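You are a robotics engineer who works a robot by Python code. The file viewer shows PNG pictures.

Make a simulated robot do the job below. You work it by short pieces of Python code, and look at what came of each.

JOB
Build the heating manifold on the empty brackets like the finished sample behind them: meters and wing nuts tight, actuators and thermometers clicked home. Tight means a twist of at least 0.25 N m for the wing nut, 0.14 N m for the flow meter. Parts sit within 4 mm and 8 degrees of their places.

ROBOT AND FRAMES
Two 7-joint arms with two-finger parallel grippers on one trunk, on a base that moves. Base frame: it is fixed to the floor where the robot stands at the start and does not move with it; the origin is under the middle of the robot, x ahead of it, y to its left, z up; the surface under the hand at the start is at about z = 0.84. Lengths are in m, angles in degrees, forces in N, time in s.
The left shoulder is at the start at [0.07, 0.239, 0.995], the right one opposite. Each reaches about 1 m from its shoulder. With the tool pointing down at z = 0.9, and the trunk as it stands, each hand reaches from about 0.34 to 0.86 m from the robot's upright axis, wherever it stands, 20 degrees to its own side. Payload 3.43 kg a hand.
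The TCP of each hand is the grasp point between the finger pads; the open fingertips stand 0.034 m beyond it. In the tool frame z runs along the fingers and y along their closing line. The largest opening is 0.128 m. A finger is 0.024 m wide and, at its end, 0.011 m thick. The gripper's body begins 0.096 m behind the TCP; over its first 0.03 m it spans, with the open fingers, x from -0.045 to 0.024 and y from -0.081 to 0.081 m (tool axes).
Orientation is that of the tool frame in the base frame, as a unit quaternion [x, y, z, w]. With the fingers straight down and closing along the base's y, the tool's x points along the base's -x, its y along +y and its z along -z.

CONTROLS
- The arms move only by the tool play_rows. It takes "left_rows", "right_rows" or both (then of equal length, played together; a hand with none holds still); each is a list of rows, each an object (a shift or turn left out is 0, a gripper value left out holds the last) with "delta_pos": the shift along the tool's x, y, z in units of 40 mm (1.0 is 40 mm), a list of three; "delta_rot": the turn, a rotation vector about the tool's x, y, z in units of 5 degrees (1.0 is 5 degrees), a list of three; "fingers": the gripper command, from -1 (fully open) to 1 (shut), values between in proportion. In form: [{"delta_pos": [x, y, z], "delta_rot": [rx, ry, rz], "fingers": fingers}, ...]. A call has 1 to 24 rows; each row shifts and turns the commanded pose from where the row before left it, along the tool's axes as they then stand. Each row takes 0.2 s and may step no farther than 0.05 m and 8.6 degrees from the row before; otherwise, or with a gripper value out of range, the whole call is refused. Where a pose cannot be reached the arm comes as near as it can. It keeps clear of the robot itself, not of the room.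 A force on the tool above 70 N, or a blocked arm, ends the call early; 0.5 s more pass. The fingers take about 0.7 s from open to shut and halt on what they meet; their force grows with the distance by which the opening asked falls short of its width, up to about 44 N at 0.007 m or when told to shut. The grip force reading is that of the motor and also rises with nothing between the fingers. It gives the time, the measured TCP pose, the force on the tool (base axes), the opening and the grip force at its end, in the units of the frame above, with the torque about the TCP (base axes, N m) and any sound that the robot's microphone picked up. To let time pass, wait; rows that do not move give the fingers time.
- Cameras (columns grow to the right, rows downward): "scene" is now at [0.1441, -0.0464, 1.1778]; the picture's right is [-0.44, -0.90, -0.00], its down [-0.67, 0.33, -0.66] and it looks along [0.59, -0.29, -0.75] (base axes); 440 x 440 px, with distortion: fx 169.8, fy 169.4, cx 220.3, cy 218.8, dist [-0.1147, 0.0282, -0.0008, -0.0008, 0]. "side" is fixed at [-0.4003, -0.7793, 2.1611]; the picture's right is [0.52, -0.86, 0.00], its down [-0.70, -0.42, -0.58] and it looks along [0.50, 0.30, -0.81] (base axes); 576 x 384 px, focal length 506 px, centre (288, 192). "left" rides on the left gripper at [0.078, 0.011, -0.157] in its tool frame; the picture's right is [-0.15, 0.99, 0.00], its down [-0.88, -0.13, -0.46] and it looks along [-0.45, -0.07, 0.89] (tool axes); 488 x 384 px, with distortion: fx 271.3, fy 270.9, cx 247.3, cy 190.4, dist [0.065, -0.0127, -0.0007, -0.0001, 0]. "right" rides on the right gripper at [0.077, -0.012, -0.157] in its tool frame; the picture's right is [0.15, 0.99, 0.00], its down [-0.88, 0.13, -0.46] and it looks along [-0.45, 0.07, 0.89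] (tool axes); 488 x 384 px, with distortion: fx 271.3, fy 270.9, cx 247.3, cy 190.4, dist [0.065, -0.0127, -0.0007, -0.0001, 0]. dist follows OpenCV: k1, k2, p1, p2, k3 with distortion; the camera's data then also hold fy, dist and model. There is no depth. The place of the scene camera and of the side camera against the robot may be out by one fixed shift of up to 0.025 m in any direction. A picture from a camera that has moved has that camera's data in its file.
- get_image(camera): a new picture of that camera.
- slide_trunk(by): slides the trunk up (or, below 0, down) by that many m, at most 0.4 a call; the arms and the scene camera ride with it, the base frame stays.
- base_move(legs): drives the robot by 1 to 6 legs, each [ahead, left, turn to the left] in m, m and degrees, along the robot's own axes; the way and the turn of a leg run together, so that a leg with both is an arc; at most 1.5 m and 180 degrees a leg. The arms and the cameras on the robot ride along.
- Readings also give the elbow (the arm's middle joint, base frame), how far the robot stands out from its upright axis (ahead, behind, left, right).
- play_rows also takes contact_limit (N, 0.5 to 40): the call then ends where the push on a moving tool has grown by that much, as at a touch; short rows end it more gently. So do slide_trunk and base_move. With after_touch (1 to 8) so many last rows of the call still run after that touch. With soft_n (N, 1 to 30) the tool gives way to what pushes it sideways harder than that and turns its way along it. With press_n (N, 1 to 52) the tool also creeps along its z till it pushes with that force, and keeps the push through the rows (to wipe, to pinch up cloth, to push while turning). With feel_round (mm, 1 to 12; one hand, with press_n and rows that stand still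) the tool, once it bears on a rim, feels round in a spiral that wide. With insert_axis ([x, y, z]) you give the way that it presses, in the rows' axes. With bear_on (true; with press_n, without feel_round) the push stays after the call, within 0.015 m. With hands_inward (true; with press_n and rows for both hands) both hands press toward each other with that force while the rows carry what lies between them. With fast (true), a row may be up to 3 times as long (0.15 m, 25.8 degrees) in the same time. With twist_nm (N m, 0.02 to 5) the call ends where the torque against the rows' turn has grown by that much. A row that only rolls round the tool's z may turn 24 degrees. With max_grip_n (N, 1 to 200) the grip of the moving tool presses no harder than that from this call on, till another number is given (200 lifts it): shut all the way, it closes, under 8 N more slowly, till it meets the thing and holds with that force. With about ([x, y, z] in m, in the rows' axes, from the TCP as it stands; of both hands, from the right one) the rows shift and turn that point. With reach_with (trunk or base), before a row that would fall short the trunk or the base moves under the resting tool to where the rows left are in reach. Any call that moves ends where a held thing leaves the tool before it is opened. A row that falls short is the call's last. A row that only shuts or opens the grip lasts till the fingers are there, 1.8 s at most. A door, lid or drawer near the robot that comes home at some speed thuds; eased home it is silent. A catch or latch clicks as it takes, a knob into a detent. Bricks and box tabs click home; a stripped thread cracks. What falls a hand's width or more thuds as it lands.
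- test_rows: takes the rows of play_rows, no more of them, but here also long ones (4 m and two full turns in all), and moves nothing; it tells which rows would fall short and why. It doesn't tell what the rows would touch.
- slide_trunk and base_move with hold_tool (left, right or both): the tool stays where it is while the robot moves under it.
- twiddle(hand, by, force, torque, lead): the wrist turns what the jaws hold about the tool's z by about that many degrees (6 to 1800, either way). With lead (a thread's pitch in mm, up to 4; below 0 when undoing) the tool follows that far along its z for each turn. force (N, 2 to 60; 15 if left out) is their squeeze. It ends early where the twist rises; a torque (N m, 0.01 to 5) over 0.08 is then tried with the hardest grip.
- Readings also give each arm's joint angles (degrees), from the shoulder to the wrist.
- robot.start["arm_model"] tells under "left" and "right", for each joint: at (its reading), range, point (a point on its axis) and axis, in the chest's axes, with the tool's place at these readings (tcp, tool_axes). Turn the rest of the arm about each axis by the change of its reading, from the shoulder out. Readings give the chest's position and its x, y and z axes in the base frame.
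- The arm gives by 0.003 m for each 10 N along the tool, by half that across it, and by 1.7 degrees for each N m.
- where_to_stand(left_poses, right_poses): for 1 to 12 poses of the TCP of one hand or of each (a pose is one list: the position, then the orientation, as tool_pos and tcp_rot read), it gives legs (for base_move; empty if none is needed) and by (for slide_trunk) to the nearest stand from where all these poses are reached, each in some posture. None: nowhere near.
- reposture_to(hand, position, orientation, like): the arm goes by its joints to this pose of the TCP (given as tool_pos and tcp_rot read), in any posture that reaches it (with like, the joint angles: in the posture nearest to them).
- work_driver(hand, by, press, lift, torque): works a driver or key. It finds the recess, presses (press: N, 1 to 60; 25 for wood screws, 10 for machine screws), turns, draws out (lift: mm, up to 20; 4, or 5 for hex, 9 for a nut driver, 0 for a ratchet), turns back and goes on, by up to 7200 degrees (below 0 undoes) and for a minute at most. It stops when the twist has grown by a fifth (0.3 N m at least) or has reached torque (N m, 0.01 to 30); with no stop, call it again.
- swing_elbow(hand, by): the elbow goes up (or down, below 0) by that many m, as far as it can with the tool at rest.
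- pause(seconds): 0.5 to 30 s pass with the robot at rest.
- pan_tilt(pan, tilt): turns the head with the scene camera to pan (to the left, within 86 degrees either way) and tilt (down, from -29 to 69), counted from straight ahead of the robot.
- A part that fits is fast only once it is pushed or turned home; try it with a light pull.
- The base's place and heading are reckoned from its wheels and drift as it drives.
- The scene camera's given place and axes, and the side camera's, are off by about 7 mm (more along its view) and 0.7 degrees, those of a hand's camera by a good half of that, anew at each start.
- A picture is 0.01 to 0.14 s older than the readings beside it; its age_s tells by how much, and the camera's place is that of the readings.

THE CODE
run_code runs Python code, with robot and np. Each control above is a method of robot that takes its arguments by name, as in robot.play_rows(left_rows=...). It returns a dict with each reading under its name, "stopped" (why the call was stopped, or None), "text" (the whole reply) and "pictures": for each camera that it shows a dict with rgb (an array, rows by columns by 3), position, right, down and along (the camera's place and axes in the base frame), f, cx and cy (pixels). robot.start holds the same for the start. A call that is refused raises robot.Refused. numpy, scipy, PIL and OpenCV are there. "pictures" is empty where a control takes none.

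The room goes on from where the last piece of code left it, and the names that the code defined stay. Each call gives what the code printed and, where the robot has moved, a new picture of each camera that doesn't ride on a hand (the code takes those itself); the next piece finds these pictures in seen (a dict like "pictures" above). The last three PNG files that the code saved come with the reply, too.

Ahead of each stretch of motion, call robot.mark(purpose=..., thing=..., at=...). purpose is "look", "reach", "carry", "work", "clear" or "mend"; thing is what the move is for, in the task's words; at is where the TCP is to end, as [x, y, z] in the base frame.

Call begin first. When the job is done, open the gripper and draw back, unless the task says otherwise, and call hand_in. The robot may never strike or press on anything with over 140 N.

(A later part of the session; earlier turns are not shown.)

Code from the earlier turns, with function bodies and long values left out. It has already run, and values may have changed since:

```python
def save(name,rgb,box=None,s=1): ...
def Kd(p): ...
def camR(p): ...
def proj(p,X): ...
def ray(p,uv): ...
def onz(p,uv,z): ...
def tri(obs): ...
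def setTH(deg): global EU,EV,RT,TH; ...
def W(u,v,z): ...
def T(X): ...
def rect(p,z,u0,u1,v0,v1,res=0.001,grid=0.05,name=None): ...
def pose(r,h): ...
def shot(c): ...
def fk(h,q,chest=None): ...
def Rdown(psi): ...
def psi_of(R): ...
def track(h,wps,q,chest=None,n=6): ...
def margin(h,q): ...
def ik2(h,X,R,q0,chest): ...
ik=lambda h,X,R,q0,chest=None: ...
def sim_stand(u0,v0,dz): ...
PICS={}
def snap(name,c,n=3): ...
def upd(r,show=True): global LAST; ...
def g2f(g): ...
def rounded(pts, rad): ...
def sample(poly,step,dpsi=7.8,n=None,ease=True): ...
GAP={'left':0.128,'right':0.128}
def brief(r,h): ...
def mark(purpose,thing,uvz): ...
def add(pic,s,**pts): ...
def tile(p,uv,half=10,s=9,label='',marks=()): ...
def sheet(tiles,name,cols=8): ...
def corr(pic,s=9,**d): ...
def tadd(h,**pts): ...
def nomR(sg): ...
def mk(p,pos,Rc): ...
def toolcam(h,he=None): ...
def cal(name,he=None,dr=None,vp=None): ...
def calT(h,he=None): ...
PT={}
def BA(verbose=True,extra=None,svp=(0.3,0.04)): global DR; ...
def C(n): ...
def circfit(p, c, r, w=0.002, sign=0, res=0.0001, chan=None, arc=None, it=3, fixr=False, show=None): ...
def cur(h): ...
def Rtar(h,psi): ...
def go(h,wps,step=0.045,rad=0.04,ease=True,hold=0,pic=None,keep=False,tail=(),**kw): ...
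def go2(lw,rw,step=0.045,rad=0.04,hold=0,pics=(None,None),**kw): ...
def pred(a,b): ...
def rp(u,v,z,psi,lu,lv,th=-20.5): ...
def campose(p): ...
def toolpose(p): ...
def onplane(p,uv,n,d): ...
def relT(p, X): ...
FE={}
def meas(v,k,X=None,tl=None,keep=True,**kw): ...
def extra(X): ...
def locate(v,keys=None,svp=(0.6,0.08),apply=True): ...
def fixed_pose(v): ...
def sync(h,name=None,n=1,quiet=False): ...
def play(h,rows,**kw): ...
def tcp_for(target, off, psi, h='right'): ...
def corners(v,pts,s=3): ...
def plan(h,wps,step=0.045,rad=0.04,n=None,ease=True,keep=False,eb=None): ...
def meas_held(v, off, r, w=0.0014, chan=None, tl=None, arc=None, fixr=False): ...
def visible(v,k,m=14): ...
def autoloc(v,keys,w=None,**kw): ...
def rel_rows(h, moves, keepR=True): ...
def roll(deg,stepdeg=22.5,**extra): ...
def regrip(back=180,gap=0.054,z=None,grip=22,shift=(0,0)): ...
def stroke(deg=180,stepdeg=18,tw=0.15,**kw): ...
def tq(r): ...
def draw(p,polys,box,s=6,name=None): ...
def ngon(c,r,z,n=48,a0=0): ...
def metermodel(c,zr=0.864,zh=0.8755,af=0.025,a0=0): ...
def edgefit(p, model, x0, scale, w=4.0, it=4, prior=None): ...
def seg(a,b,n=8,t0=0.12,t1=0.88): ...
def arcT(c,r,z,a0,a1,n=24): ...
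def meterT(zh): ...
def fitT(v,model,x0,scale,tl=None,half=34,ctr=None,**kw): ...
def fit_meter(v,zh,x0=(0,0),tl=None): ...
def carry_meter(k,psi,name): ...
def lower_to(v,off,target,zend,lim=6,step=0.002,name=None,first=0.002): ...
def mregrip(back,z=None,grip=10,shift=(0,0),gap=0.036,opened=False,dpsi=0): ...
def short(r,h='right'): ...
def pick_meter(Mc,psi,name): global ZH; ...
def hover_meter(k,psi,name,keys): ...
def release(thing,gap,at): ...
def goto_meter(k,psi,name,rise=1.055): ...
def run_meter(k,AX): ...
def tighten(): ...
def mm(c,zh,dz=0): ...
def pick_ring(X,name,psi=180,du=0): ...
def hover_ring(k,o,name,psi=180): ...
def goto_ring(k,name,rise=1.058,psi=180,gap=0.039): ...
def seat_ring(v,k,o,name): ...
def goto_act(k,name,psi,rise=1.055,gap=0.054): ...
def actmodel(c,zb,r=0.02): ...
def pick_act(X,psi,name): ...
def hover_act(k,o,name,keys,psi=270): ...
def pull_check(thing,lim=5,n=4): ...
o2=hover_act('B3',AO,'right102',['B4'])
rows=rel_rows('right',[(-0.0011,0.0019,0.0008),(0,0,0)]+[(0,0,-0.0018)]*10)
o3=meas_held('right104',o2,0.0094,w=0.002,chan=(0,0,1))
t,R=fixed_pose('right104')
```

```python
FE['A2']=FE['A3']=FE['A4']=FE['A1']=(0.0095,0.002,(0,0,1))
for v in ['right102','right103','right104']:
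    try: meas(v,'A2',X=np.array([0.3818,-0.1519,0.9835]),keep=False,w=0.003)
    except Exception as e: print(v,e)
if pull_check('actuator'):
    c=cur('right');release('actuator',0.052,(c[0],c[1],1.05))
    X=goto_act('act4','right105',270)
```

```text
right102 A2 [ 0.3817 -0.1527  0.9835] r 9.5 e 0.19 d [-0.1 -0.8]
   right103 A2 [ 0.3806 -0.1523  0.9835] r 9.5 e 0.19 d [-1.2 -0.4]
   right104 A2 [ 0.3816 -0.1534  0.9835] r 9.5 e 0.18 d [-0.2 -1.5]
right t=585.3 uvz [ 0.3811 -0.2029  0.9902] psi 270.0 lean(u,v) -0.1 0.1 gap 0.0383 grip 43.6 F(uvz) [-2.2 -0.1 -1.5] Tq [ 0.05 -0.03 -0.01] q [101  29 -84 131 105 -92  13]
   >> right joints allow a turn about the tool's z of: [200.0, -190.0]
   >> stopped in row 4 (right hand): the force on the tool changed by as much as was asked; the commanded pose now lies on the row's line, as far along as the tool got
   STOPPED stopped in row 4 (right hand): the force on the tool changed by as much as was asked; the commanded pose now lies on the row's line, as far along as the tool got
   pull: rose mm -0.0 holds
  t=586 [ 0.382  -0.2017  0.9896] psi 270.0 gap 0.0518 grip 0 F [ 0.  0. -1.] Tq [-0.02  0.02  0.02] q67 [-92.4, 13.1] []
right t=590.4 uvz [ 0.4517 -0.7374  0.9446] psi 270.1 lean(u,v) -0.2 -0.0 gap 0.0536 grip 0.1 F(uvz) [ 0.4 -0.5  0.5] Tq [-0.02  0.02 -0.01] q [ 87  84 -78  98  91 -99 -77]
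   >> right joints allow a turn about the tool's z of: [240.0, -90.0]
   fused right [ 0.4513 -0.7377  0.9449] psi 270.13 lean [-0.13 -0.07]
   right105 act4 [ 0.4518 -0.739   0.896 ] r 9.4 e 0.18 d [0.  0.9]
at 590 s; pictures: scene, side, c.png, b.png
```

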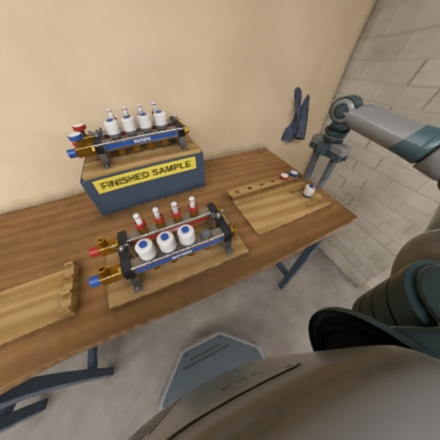

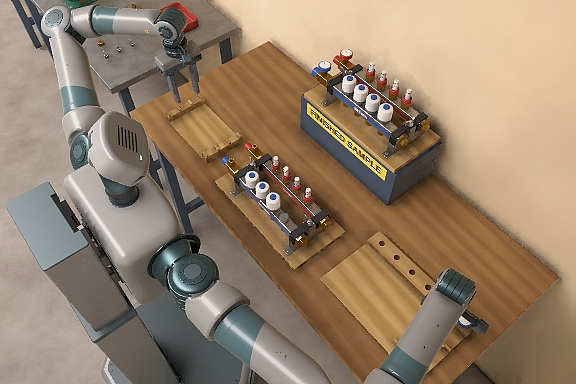

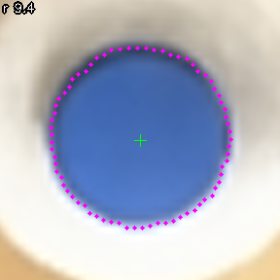

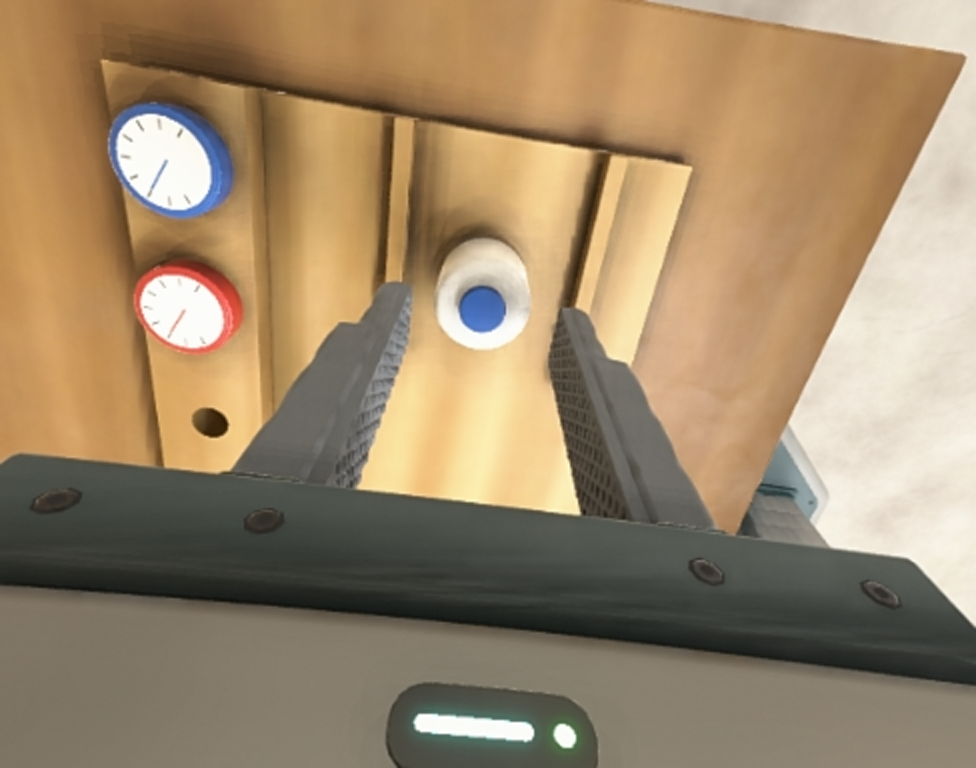

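```python
PT['A3']=np.array([0.3819,-0.2022,0.9835]);PT['A2']=np.array([0.3818,-0.1520,0.9835])
AO=pick_act(X,270,'right106')
o2=hover_act('B4',AO,'right107',['A3'])
```

```text
right t=592.8 uvz [ 0.4505 -0.7403  0.9037] psi 269.6 lean(u,v) 0.3 0.2 gap 0.0387 grip 43.9 F(uvz) [-0.2 -0.2 -0.6] Tq [ 0.   -0.03  0.  ] q [ 82  85 -79  98  90 -92 -77]
   >> left_mean force: [-0.05, -0.19, 0.06]
   >> right_mean force: [0.32, -0.04, 0.28]
   >> right joints allow a turn about the tool's z of: [240.0, -90.0]
   fused right [ 0.4517 -0.7402  0.9041] psi 269.58 lean [0.33 0.21]
   held [-0.93 -0.14  7.6 ] r 9.55 e 0.15
right t=597.4 uvz [ 0.3773 -0.2518  1.0075] psi 270.0 lean(u,v) 0.0 -0.2 gap 0.0387 grip 43.9 F(uvz) [-0.7  0.7 -0.3] Tq [-0.02 -0.01 -0.01] q [102  36 -81 134 108 -95   9]
   >> right joints allow a turn about the tool's z of: [170.0, -180.0]
   fused right [ 0.378  -0.2524  1.0076] psi 270.02 lean [-0.01 -0.16]
   held [-1.21 -0.06  7.6 ] r 9.41 e 0.11
     A3 d [-0.8 -0.5] r 9.5 e 0.18 
   locate right107 ['A3'] shift uvz mm [0.7  0.33 0.19] rot [ 0. -0. -0.] maxres px 0.08
   actuator at [ 0.3788 -0.251   0.9528] valve [ 0.382  -0.2521  0.9434]
at 597 s; pictures: scene, side, a.png, b.png
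```

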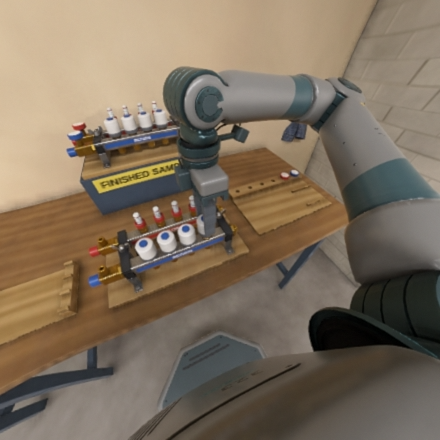

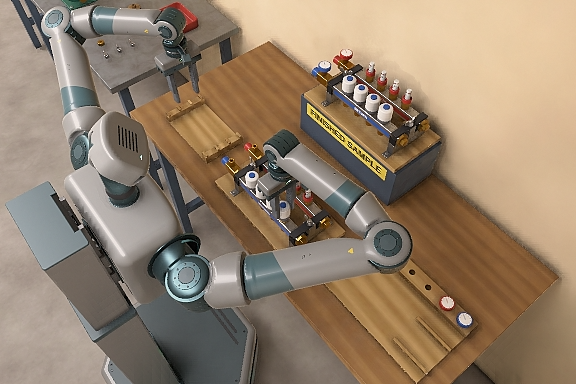

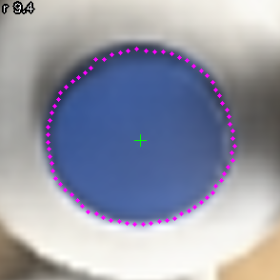

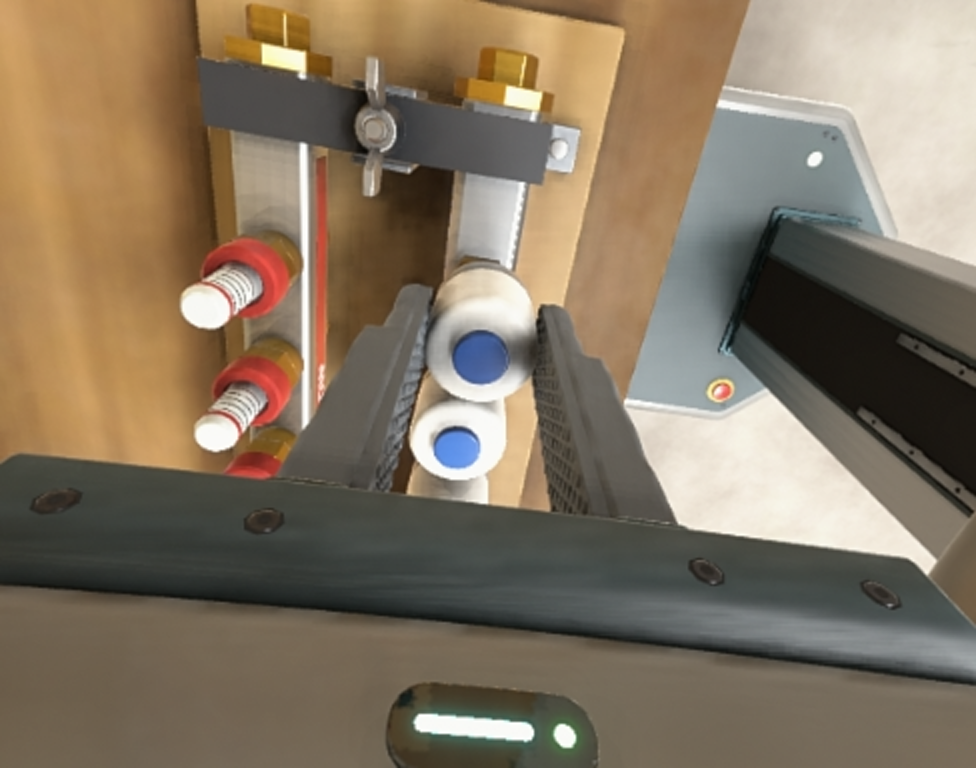

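```python
mark('work','actuator',(PT['B4'][0],PT['B4'][1],0.991))
r=lower_to('right107',np.r_[o2[0]-0.2,o2[1],56],PT['B4']+np.array([-0.0004,0.0003,0]),0.981,lim=12,step=0.002,name='right108',first=0.002)
o3=meas_held('right108',o2,0.0094,w=0.002,chan=(0,0,1))
autoloc('right108',['A3']);t,R=fixed_pose('right108');print(T(t),'actuator at',T(t+R@np.r_[o3[0]-0.2,o3[1],56.5]/1000),'valve',PT['B4'])
save('b.png',PICS['right108']['rgb'],s=2)
```

```text
correction mm [ 2.8 -1. ]
right t=600.8 uvz [ 0.3816 -0.2529  0.9899] psi 270.0 lean(u,v) 0.2 0.1 gap 0.0387 grip 44.0 F(uvz) [ 0.1  3.5 -2.3] Tq [ 0.05 -0.03 -0.01] q [100  37 -82 134 106 -94   9]
   >> right joints allow a turn about the tool's z of: [170.0, -180.0]
   >> heard: snap
   >> stopped in row 14 (right hand): the force on the tool changed by as much as was asked; the commanded pose now lies on the row's line, as far along as the tool got
   STOPPED stopped in row 14 (right hand): the force on the tool changed by as much as was asked; the commanded pose now lies on the row's line, as far along as the tool got
   fused right [ 0.3819 -0.2529  0.9901] psi 270.11 lean [0.22 0.2 ]
   held [-1.14 -0.04  7.6 ] r 9.44 e 0.15
[ 0.3819 -0.2529  0.9901] actuator at [ 0.3821 -0.2514  0.9336] valve [ 0.382  -0.2521  0.9434]
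at 601 s; pictures: scene, side, b.png
```

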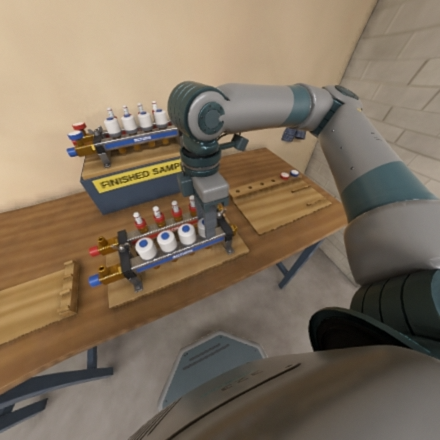

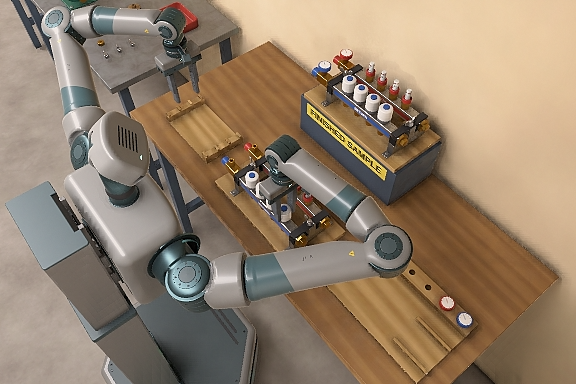

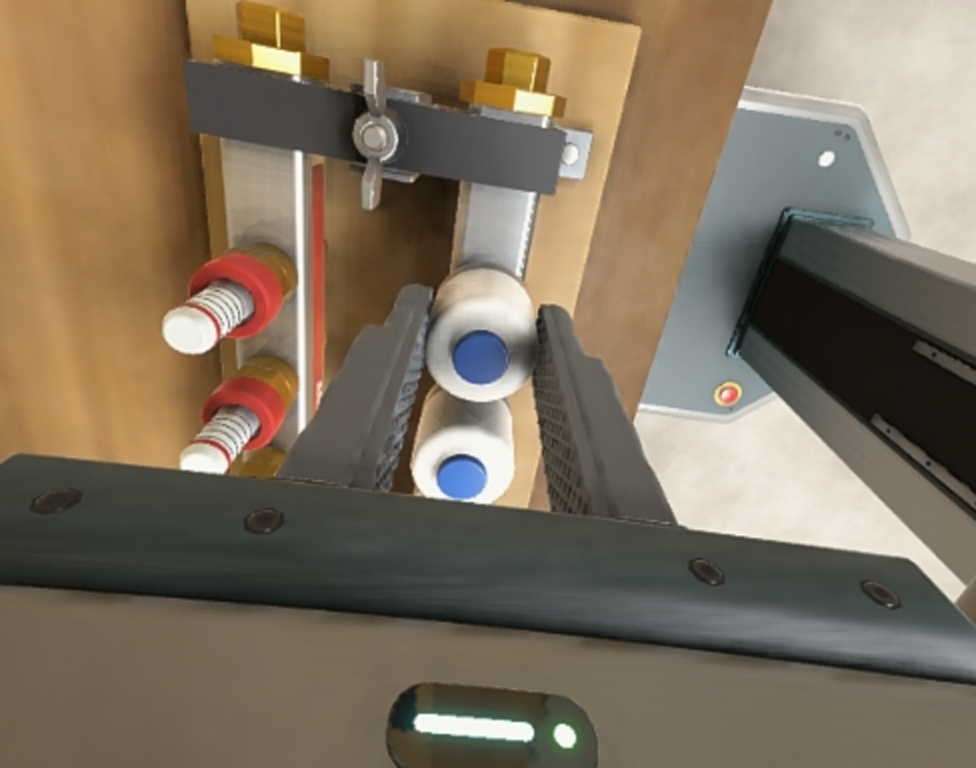

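```python
save('a.png',PICS['right105']['rgb'],box=(40,30,160,200),s=6)
save('b.png',PICS['right106']['rgb'],s=2)
p=snap('side108','side',6);save('c.png',p['rgb'],box=(300,35,400,115),s=10)
```

```text
at 601 s; pictures: a.png, b.png, c.png
```

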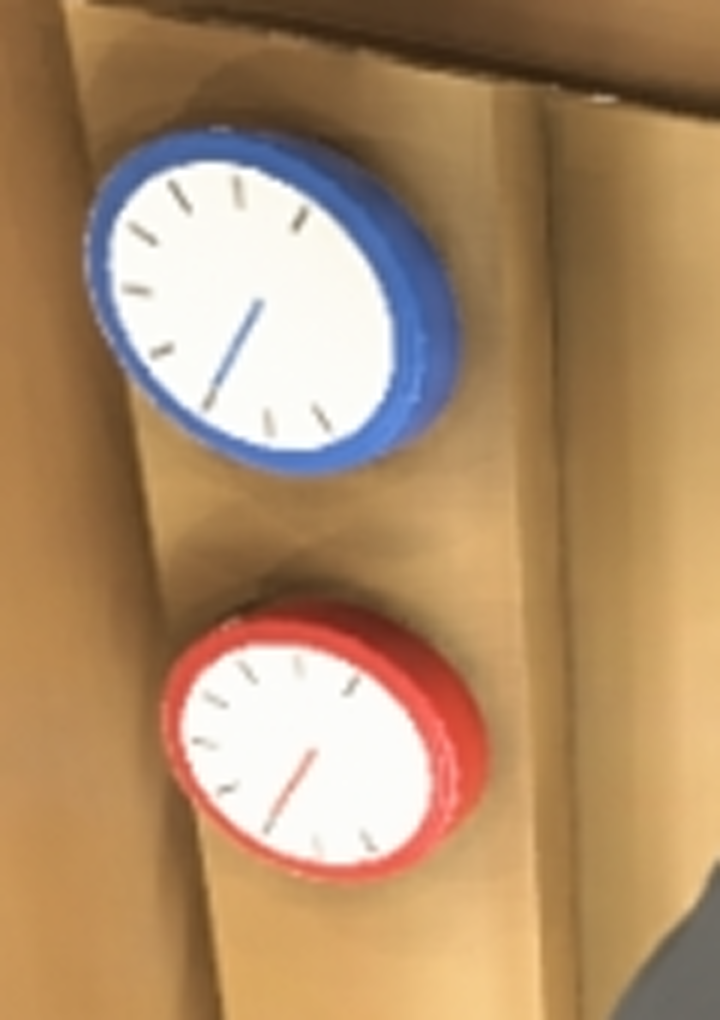

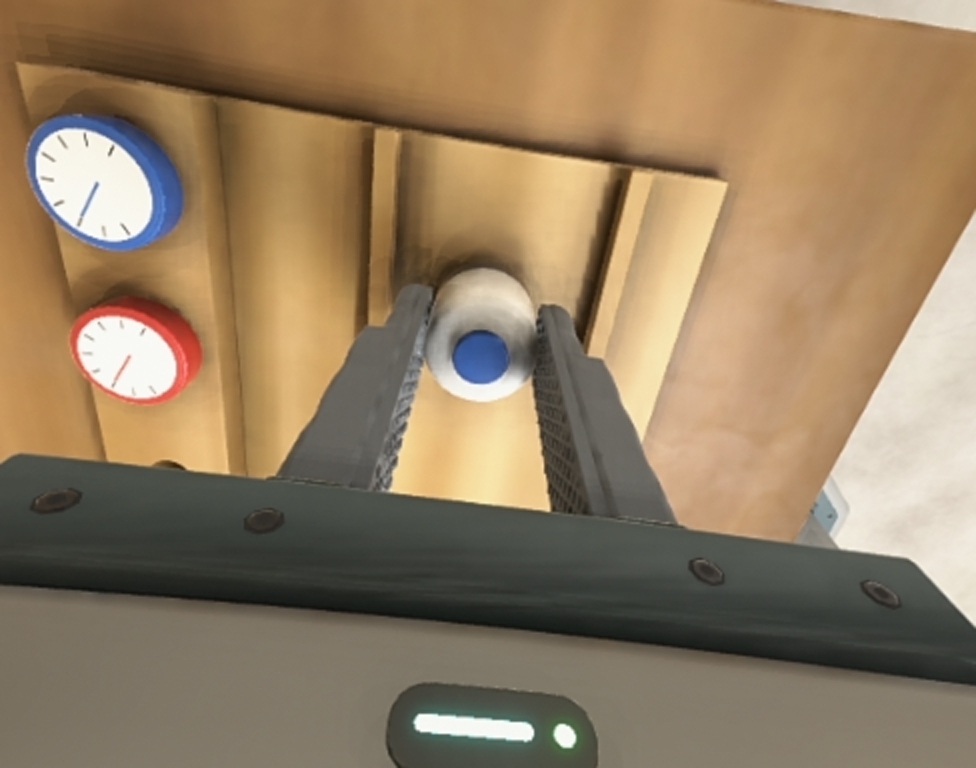

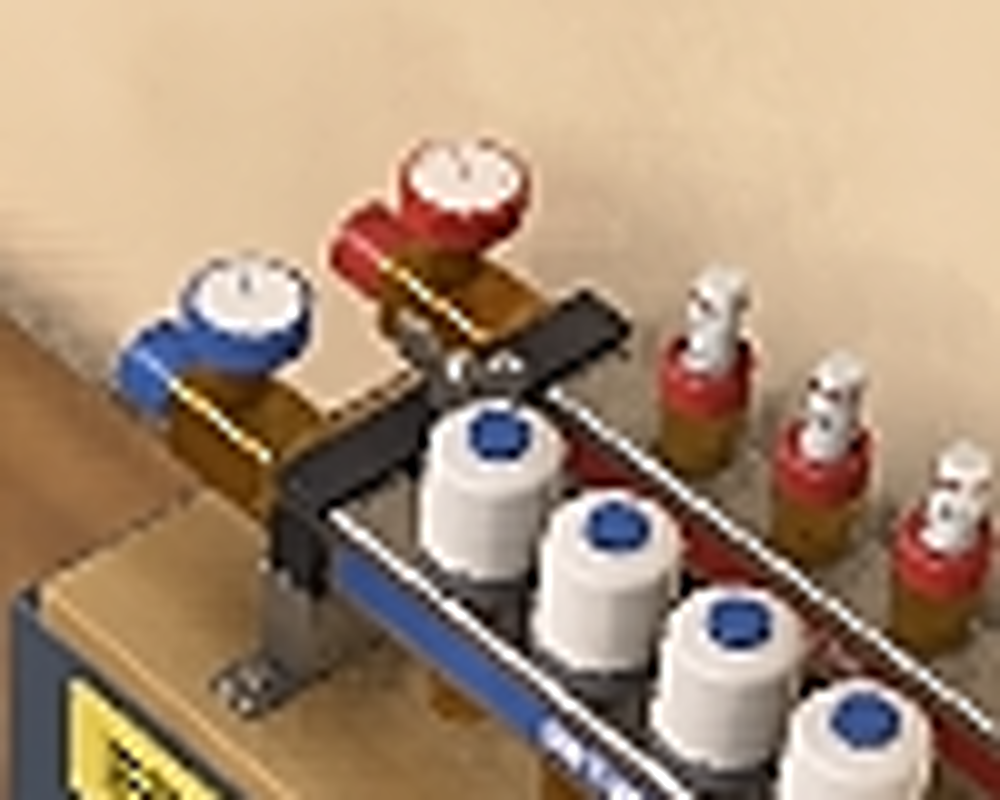

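```python
FE['thR']=FE['thB']=(0.017,0.002,(-1,0,0))
PT['thB']=np.array([0.577,-0.771,0.877])
for k,vs in [('thR',['right100','right101','right105','right106']),('thB',['right105','right106'])]:
    ob=[];tl=[]
    for v in vs:
        try:
            c,rr,uv,e=circfit(cal(v),PT[k],0.017,w=0.003,chan=(-1,0,0),show=tl)
            print(k,v,c.round(4),'r %.2f e %.2f'%(rr*1000,e));ob.append((cal(v),uv))
        except Exception as ex: print(v,ex)
    X,res=tri(ob);print('tri',T(X).round(4),res)
    sheet(tl,'a.png' if k=='thR' else 'b.png',4)
rect(cal('right106'),0.877,0.54,0.615,-0.81,-0.675,res=0.00015,grid=0.01,name='c.png');
```

```text
thR right100 [ 0.5776 -0.7105  0.877 ] r 16.53 e 0.04
thR right101 [ 0.5779 -0.7107  0.877 ] r 16.49 e 0.06
thR right105 [ 0.5775 -0.7108  0.877 ] r 16.56 e 0.07
thR right106 [ 0.5785 -0.7107  0.877 ] r 16.60 e 0.06
tri [ 0.5778 -0.7107  0.8772] [array([-0.3, -0.4]), array([0., 0.]), array([-0.5,  0.1]), array([0.9, 0.2])]
thB right105 [ 0.5775 -0.7704  0.877 ] r 16.50 e 0.05
thB right106 [ 0.5785 -0.7706  0.877 ] r 16.56 e 0.06
tri [ 0.5746 -0.7718  0.8828] [array([-0.2, -0.4]), array([0.3, 0.5])]
at 601 s; pictures: a.png, b.png, c.png
```

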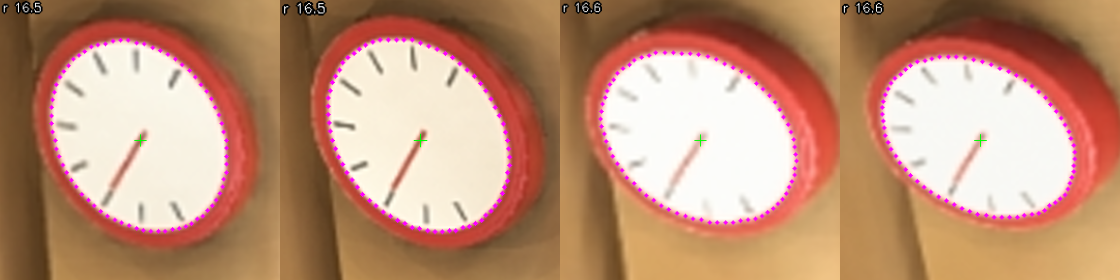

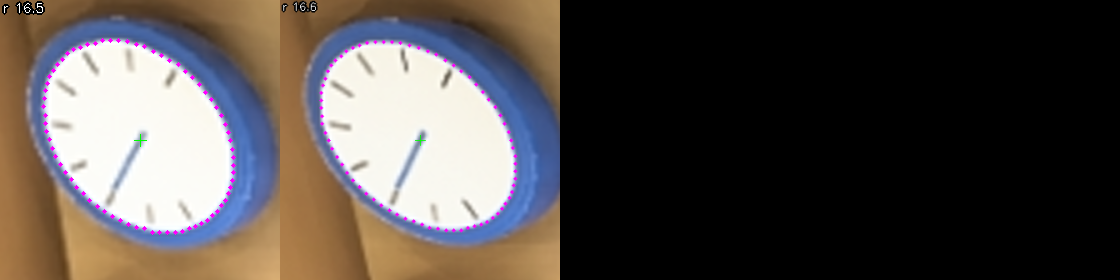

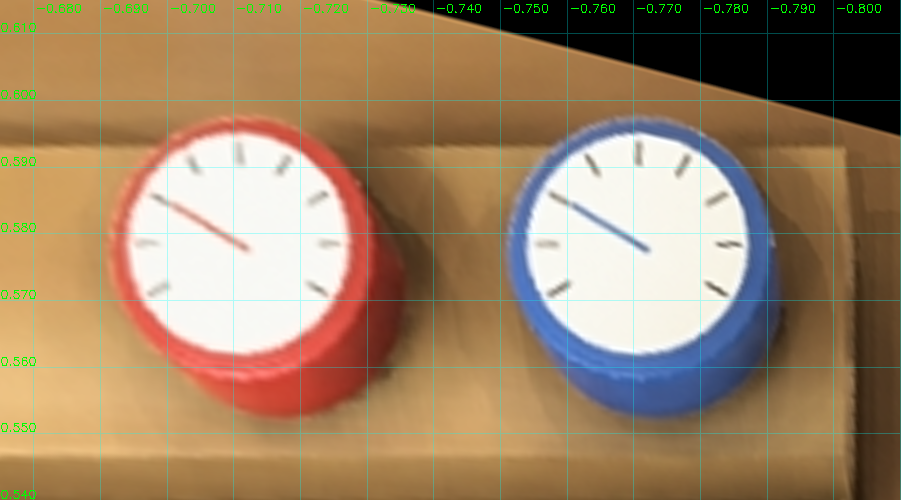

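```python
PT['thR']=np.array([0.5777,-0.7107,0.8772]);PT['thB']=np.array([0.5777,-0.7705,0.8772])
FE['thR']=FE['thB']=(0.0165,0.002,(-1,0,0))
def goto_th(k,name,thing,rise,gap=0.054):
    M=PT[k];c=cur('right');mark('reach',thing,(M[0],M[1],0.9005))
    wps=[(None,None,rise,270),(c[0]+(M[0]-c[0])*0.45,-0.42,1.05,270,gap),(M[0],M[1],1.0,270,gap),(M[0],M[1],0.93,270,gap)]
    r=go('right',wps,rad=0.025,pic=name)
    tl=[];X=meas(name,k,tl=tl,w=0.004,keep=False);sheet(tl,'c.png',1);save('b.png',PICS[name]['rgb'],s=2);return X
if pull_check('actuator'):
    c=cur('right');release('actuator',0.052,(c[0],c[1],1.05))
    X=goto_th('thR','right109','red thermometer',1.055)
```

```text
right t=602.0 uvz [ 0.3816 -0.2529  0.9899] psi 270.0 lean(u,v) 0.2 0.1 gap 0.0387 grip 43.3 F(uvz) [-0.5  3.1  0.2] Tq [ 0.04 -0.08 -0.01] q [100  37 -82 134 106 -94   9]
   >> right joints allow a turn about the tool's z of: [170.0, -180.0]
   >> stopped in row 4 (right hand): the force on the tool changed by as much as was asked; the commanded pose now lies on the row's line, as far along as the tool got
   STOPPED stopped in row 4 (right hand): the force on the tool changed by as much as was asked; the commanded pose now lies on the row's line, as far along as the tool got
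   pull: rose mm 0.0 holds
  t=603 [ 0.3809 -0.2541  0.9904] psi 270.0 gap 0.0517 grip 0 F [-0.8  0.2  0.3] Tq [ 0.04  0.   -0.04] q67 [-94.9, 8.6] []
right t=607.2 uvz [ 0.5798 -0.7078  0.928 ] psi 270.1 lean(u,v) -0.2 0.4 gap 0.0537 grip 0.1 F(uvz) [-0.7  0.3  0.1] Tq [-0.   -0.02  0.03] q [ 91  66 -84  77  89 -96 -79]
   >> right joints allow a turn about the tool's z of: [250.0, -90.0]
   fused right [ 0.5797 -0.708   0.9276] psi 270.16 lean [-0.1   0.37]
   right109 thR [ 0.5782 -0.7099  0.8772] r 16.5 e 0.06 d [0.5 0.8]
at 607 s; pictures: scene, side, c.png, b.png
```

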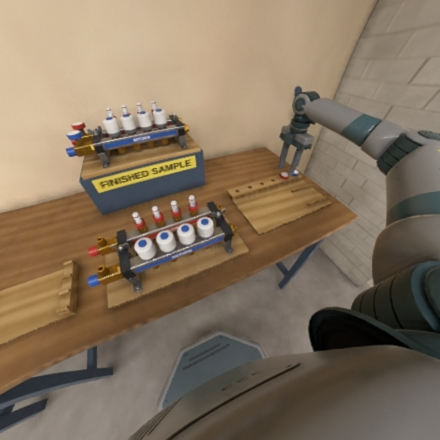

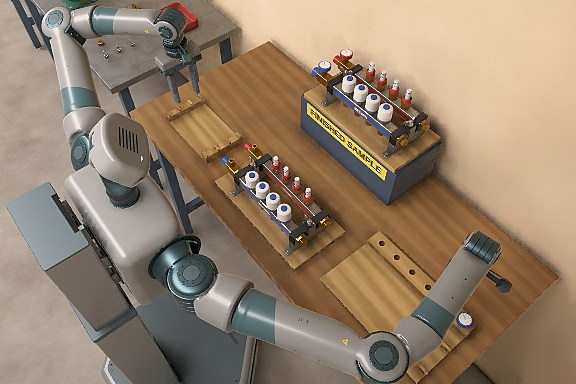

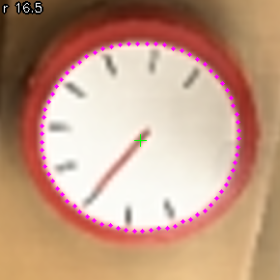

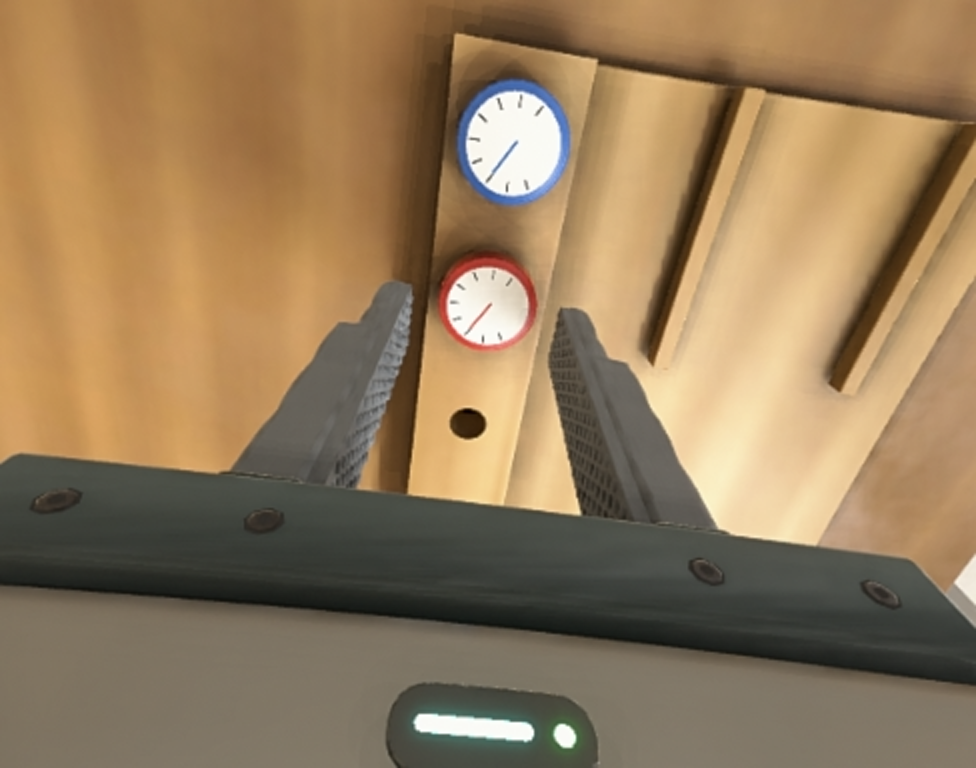

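```python
def pick_th(X,name,z=0.9008):
    r=go('right',[(X[0],X[1],0.918,270,0.052),(X[0],X[1],z,270,0.050)],rad=0.004,step=0.008,contact_limit=6)
    c=cur('right');print('   at',c.round(4))
    assert abs(c[0]-X[0])<0.003 and abs(c[1]-X[1])<0.004 and c[2]<0.9035
    r=play('right',[{'fingers':1.0}],max_grip_n=40);GAP['right']=0;sync('right',name,4)
    zr=(cur('right')[2]-0.8772)*1000;o=meas_held(name,(0,0,zr),0.0165,w=0.003,chan=(-1,0,0))
    save('b.png',PICS[name]['rgb'],s=2);return o
TO=pick_th(X,'right110')
```

```text
right t=608.9 uvz [ 0.5779 -0.7118  0.9002] psi 270.3 lean(u,v) -0.1 -0.3 gap 0.0510 grip 0.0 F(uvz) [ 0.1  0.1 -0.7] Tq [-0.    0.01 -0.01] q [ 88  67 -84  78  88 -94 -79]
   >> right joints allow a turn about the tool's z of: [250.0, -90.0]
   fused right [ 0.5786 -0.7116  0.9007] psi 270.27 lean [-0.09 -0.3 ]
   at [  0.5786  -0.7116   0.9007 270.2659]
right t=609.8 uvz [ 0.5779 -0.7119  0.9007] psi 270.3 lean(u,v) -0.2 -0.3 gap 0.0382 grip 44.3 F(uvz) [ 1.4 -1.   0.2] Tq [0.01 0.04 0.  ] q [ 88  67 -84  78  88 -94 -79]
   >> left_mean force: [-0.23, -0.16, -0.02]
   >> right_mean force: [-0.59, 0.08, 0.04]
   >> right joints allow a turn about the tool's z of: [250.0, -90.0]
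   fused right [ 0.5786 -0.7117  0.9012] psi 270.27 lean [-0.2  -0.25]
   held [-1.24 -0.18 23.97] r 16.54 e 0.06
at 610 s; pictures: scene, side, b.png
```

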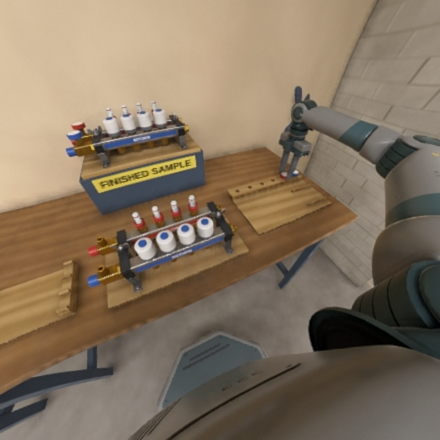

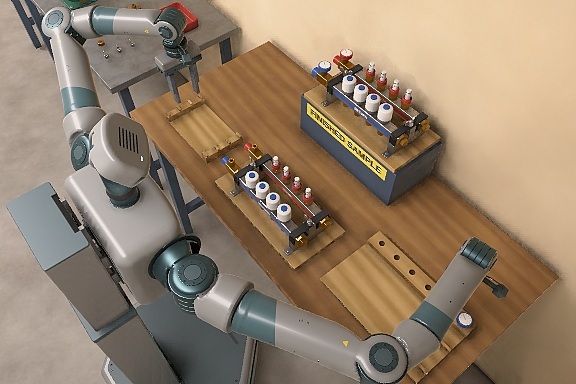

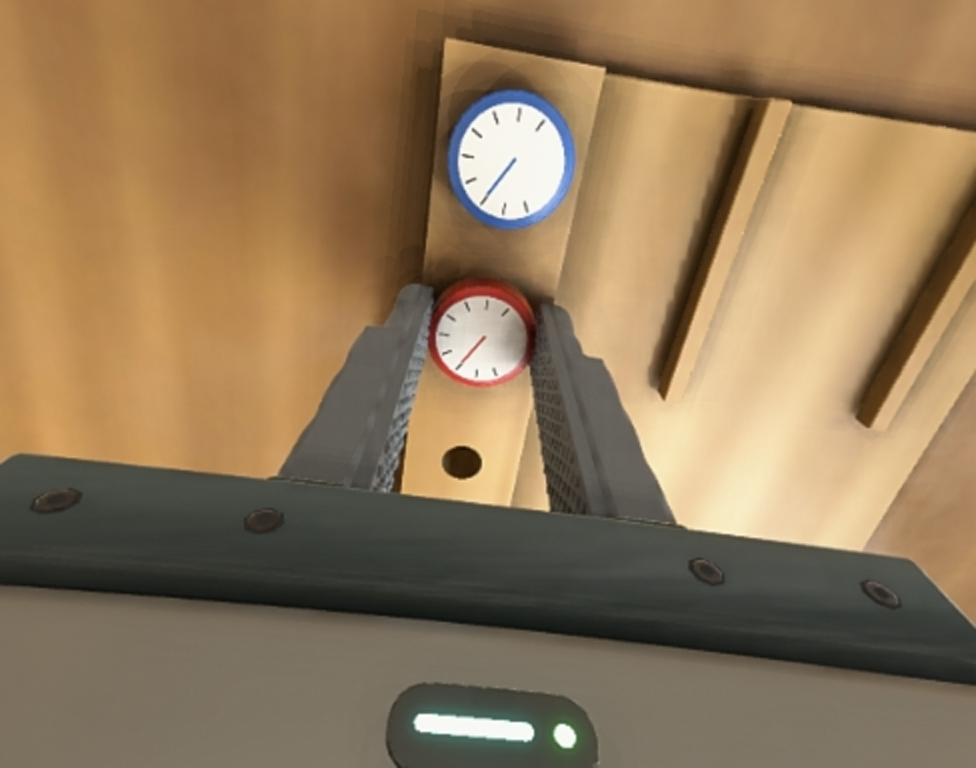

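```python
PT['A1']=np.array([0.3817,-0.1019,0.9835]);PT['A4']=np.array([0.382,-0.2521,0.9835])
def hover_th(k,o,name,thing,keys,zh=1.022,psi=270):
    Pk=PT[k];c=cur('right');mark('carry',thing,(Pk[0],Pk[1],0.985));u,v=tcp_for(Pk,o,psi)
    wps=[(None,None,0.985,psi),(u+(c[0]-u)*0.3,-0.42,1.07,psi),(u,v,1.07,psi),(u,v,zh,psi)]
    r=go('right',wps,rad=0.028,hold=1,pic=name)
    tl=[];o2=meas_held(name,o,0.0165,w=0.002,chan=(-1,0,0),tl=tl)
    autoloc(name,keys);t,R=fixed_pose(name);print('   stem at',T(t+R@np.r_[o2[:2],55]/1000),'pocket',Pk)
    sheet(tl,'a.png',1);save('b.png',PICS[name]['rgb'],s=2);return o2
o2=hover_th('Rp',TO,'right111','red thermometer',['A1','A2','Bp'])
p=snap('scene111','scene',6);save('c.png',p['rgb'],box=(60,170,180,300),s=7)
```

```text
right t=615.4 uvz [0.4735 0.0071 1.0239] psi 269.7 lean(u,v) 0.1 0.1 gap 0.0382 grip 43.7 F(uvz) [ 1.1  0.5 -0.6] Tq [ 0.01 -0.01  0.  ] q [106   1 -87  93 106 -92   3]
   >> right joints allow a turn about the tool's z of: [200.0, -170.0]
   fused right [0.474  0.0078 1.0245] psi 269.77 lean [0.06 0.08]
   held [-1.29 -0.19 23.97] r 16.56 e 0.08
     Bp d [ 0.2 -1. ] r 5.1 e 0.11 
   locate right111 ['Bp'] shift uvz mm [-0.03  0.77  0.23] rot [ 0.01  0.   -0.01] maxres px 0.10
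   stem at [0.4742 0.01   0.9698] pocket [0.4718 0.0089 0.948 ]
at 615 s; pictures: scene, side, a.png, b.png, c.png
```

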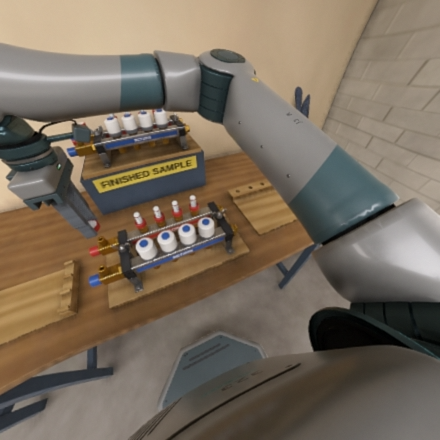

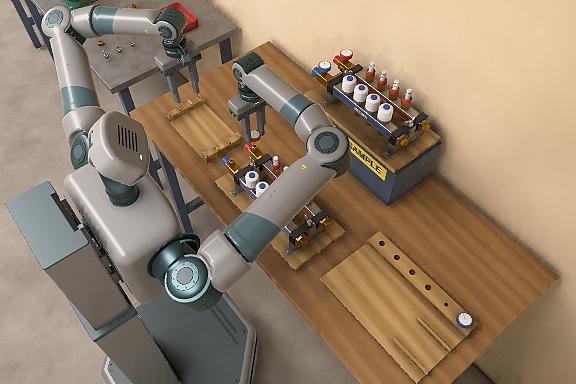

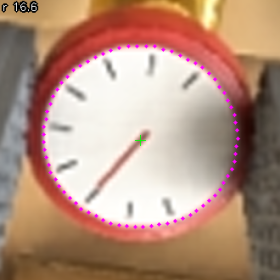

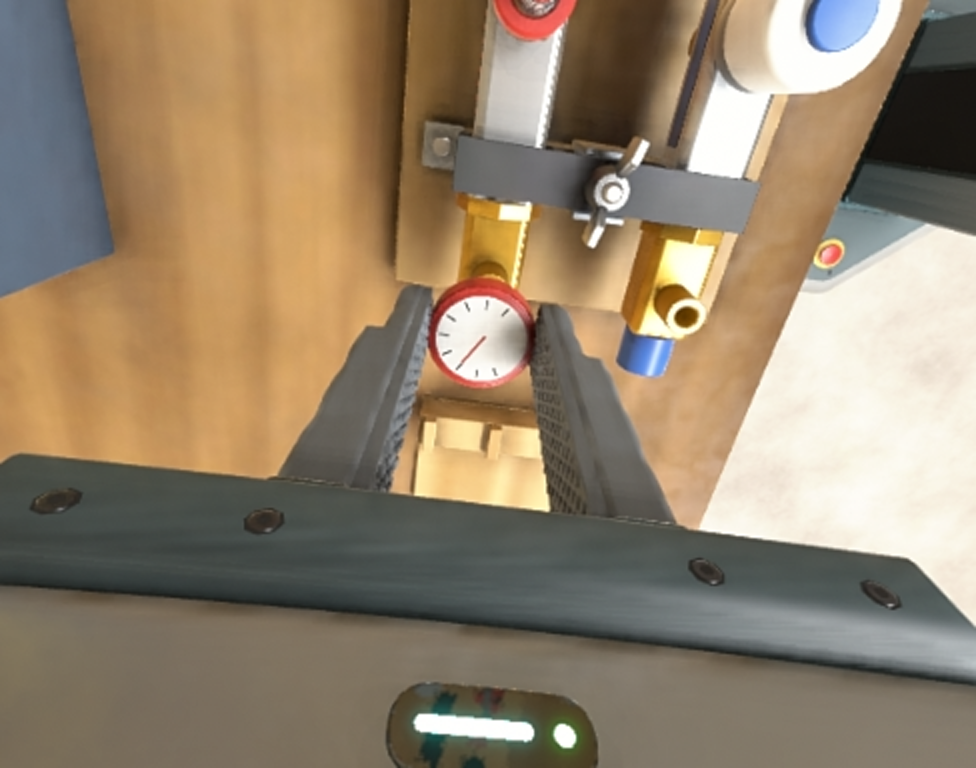

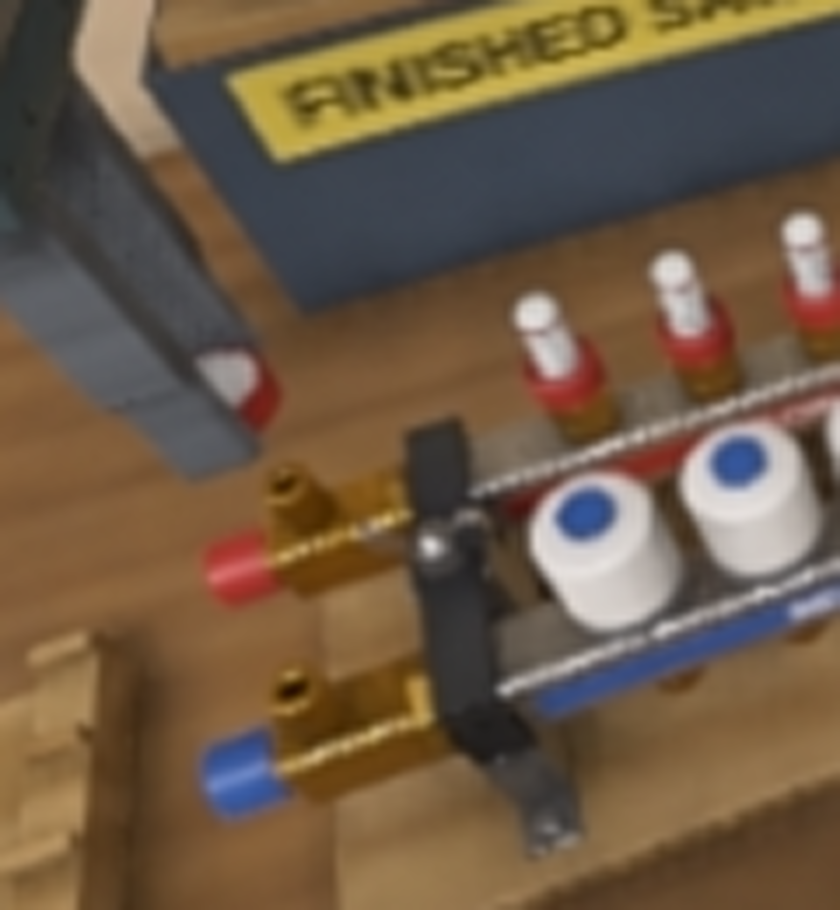

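```python
p=snap('left111','left',4);save('a.png',p['rgb'],s=2)
p=snap('side111','side',8);save('b.png',p['rgb'],box=(215,110,285,180),s=12)
p=cal('right111')
draw(p,[ngon(PT['Rp'],0.0085,24) if False else np.array([[PT['Rp'][0]+0.0085*np.cos(a),PT['Rp'][1]+0.0085*np.sin(a),z] for a in np.linspace(0,6.283,30)]) for z in (0.948,0.934)]+[np.array([[PT['Bp'][0]+0.0085*np.cos(a),PT['Bp'][1]+0.0085*np.sin(a),z] for a in np.linspace(0,6.283,30)]) for z in (0.948,0.934)],(200,80,380,200),6,'c.png')
```

```text
Traceback (most recent call last):
  File "code118", line 4, in <module>
    draw(p,[ngon(PT['Rp'],0.0085,24) if False else np.array([[PT['Rp'][0]+0.0085*np.cos(a),PT['Rp'][1]+0.0085*np.sin(a),z] for a in np.linspace(0,6.283,30)]) for z in (0.948,0.934)]+[np.array([[PT['Bp'][0]+0.0085*np.cos(a),PT['Bp'][1]+0.0085*np.sin(a),z] for a in np.linspace(0,6.283,30)]) for z in (0.948,0.934)],(200,80,380,200),6,'c.png')
    ~~~~^^^^^^^^^^^^^^^^^^^^^^^^^^^^^^^^^^^^^^^^^^^^^^^^^^^^^^^^^^^^^^^^^^^^^^^^^^^^^^^^^^^^^^^^^^^^^^^^^^^^^^^^^^^^^^^^^^^^^^^^^^^^^^^^^^^^^^^^^^^^^^^^^^^^^^^^^^^^^^^^^^^^^^^^^^^^^^^^^^^^^^^^^^^^^^^^^^^^^^^^^^^^^^^^^^^^^^^^^^^^^^^^^^^^^^^^^^^^^^^^^^^^^^^^^^^^^^^^^^^^^^^^^^^^^^^^^^^^^^^^^^^^^^^^^^^^^^^^^^^^^^^^^^^^^^^^^^^^^^^^^^^^^^^^^^^^^
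  File "code64", line 7, in draw
    for pts,col in polys:
        ^^^^^^^
ValueError: too many values to unpack (expected 2)
at 615 s; pictures: a.png, b.png
```

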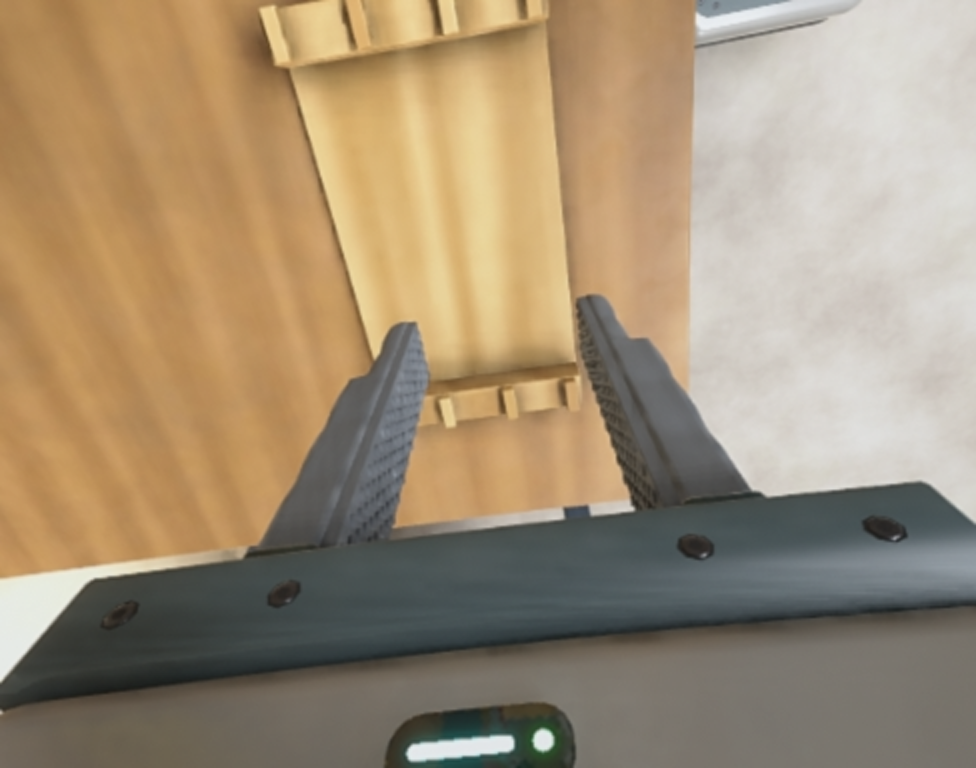

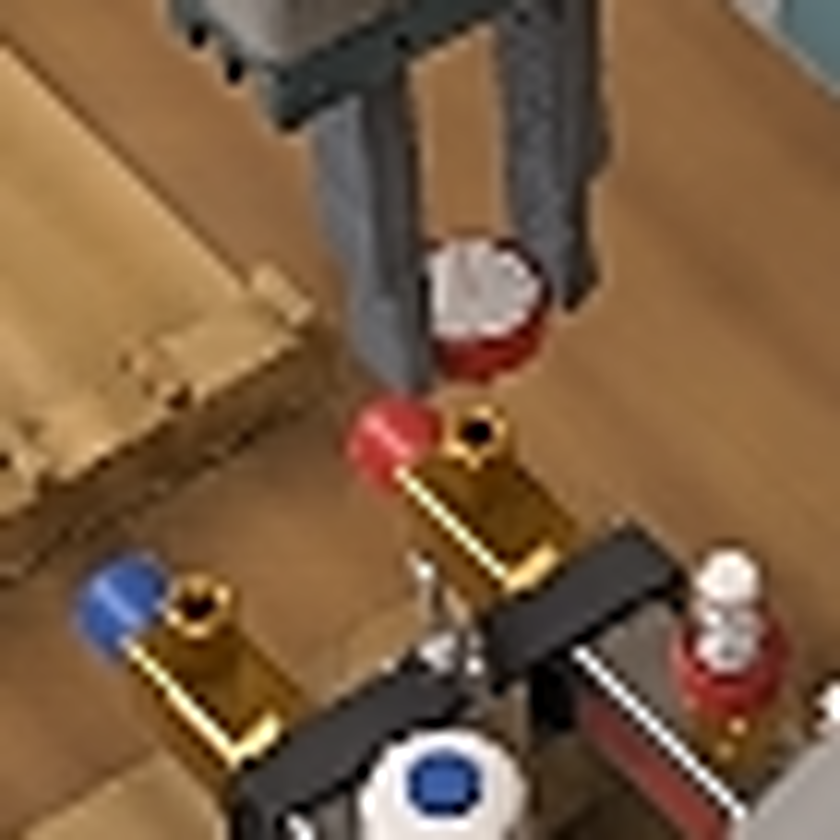

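```python
mark('work','red thermometer',(PT['Rp'][0],PT['Rp'][1],0.985))
r=lower_to('right111',np.r_[o2[0]-0.1,o2[1],52],PT['Rp']+np.array([0.0003,0.0001,0]),0.977,lim=9,step=0.002,name='right112',first=0.006)
o3=meas_held('right112',o2,0.0165,w=0.002,chan=(-1,0,0))
autoloc('right112',['Bp']);t,R=fixed_pose('right112');print(T(t),'stem at',T(t+R@np.r_[o3[0]-0.1,o3[1],52]/1000),'pocket',PT['Rp'])
save('b.png',PICS['right112']['rgb'],s=2)
```

```text
correction mm [-2.2 -1. ]
right t=620.0 uvz [0.4716 0.0059 0.9876] psi 269.7 lean(u,v) -0.2 -0.0 gap 0.0382 grip 44.1 F(uvz) [-2.3 -0.5 -0.4] Tq [-0.09  0.08  0.02] q [103   1 -89  95 103 -90   4]
   >> right joints allow a turn about the tool's z of: [200.0, -170.0]
   >> heard: snap
   >> stopped in row 21 (right hand): the force on the tool changed by as much as was asked; the commanded pose now lies on the row's line, as far along as the tool got
   STOPPED stopped in row 21 (right hand): the force on the tool changed by as much as was asked; the commanded pose now lies on the row's line, as far along as the tool got
   fused right [0.4715 0.0059 0.9872] psi 269.76 lean [-0.17 -0.09]
   held [-1.29 -0.19 23.97] r 16.55 e 0.07
     Bp d [-0.4 -1.4] r 5.3 e 0.09 
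   locate right112 ['Bp'] shift uvz mm [0.45 1.23 0.2 ] rot [ 0.01 -0.   -0.01] maxres px 0.12
[0.4719 0.0071 0.9874] stem at [0.472  0.0085 0.9354] pocket [0.4718 0.0089 0.948 ]
at 620 s; pictures: scene, side, b.png
```

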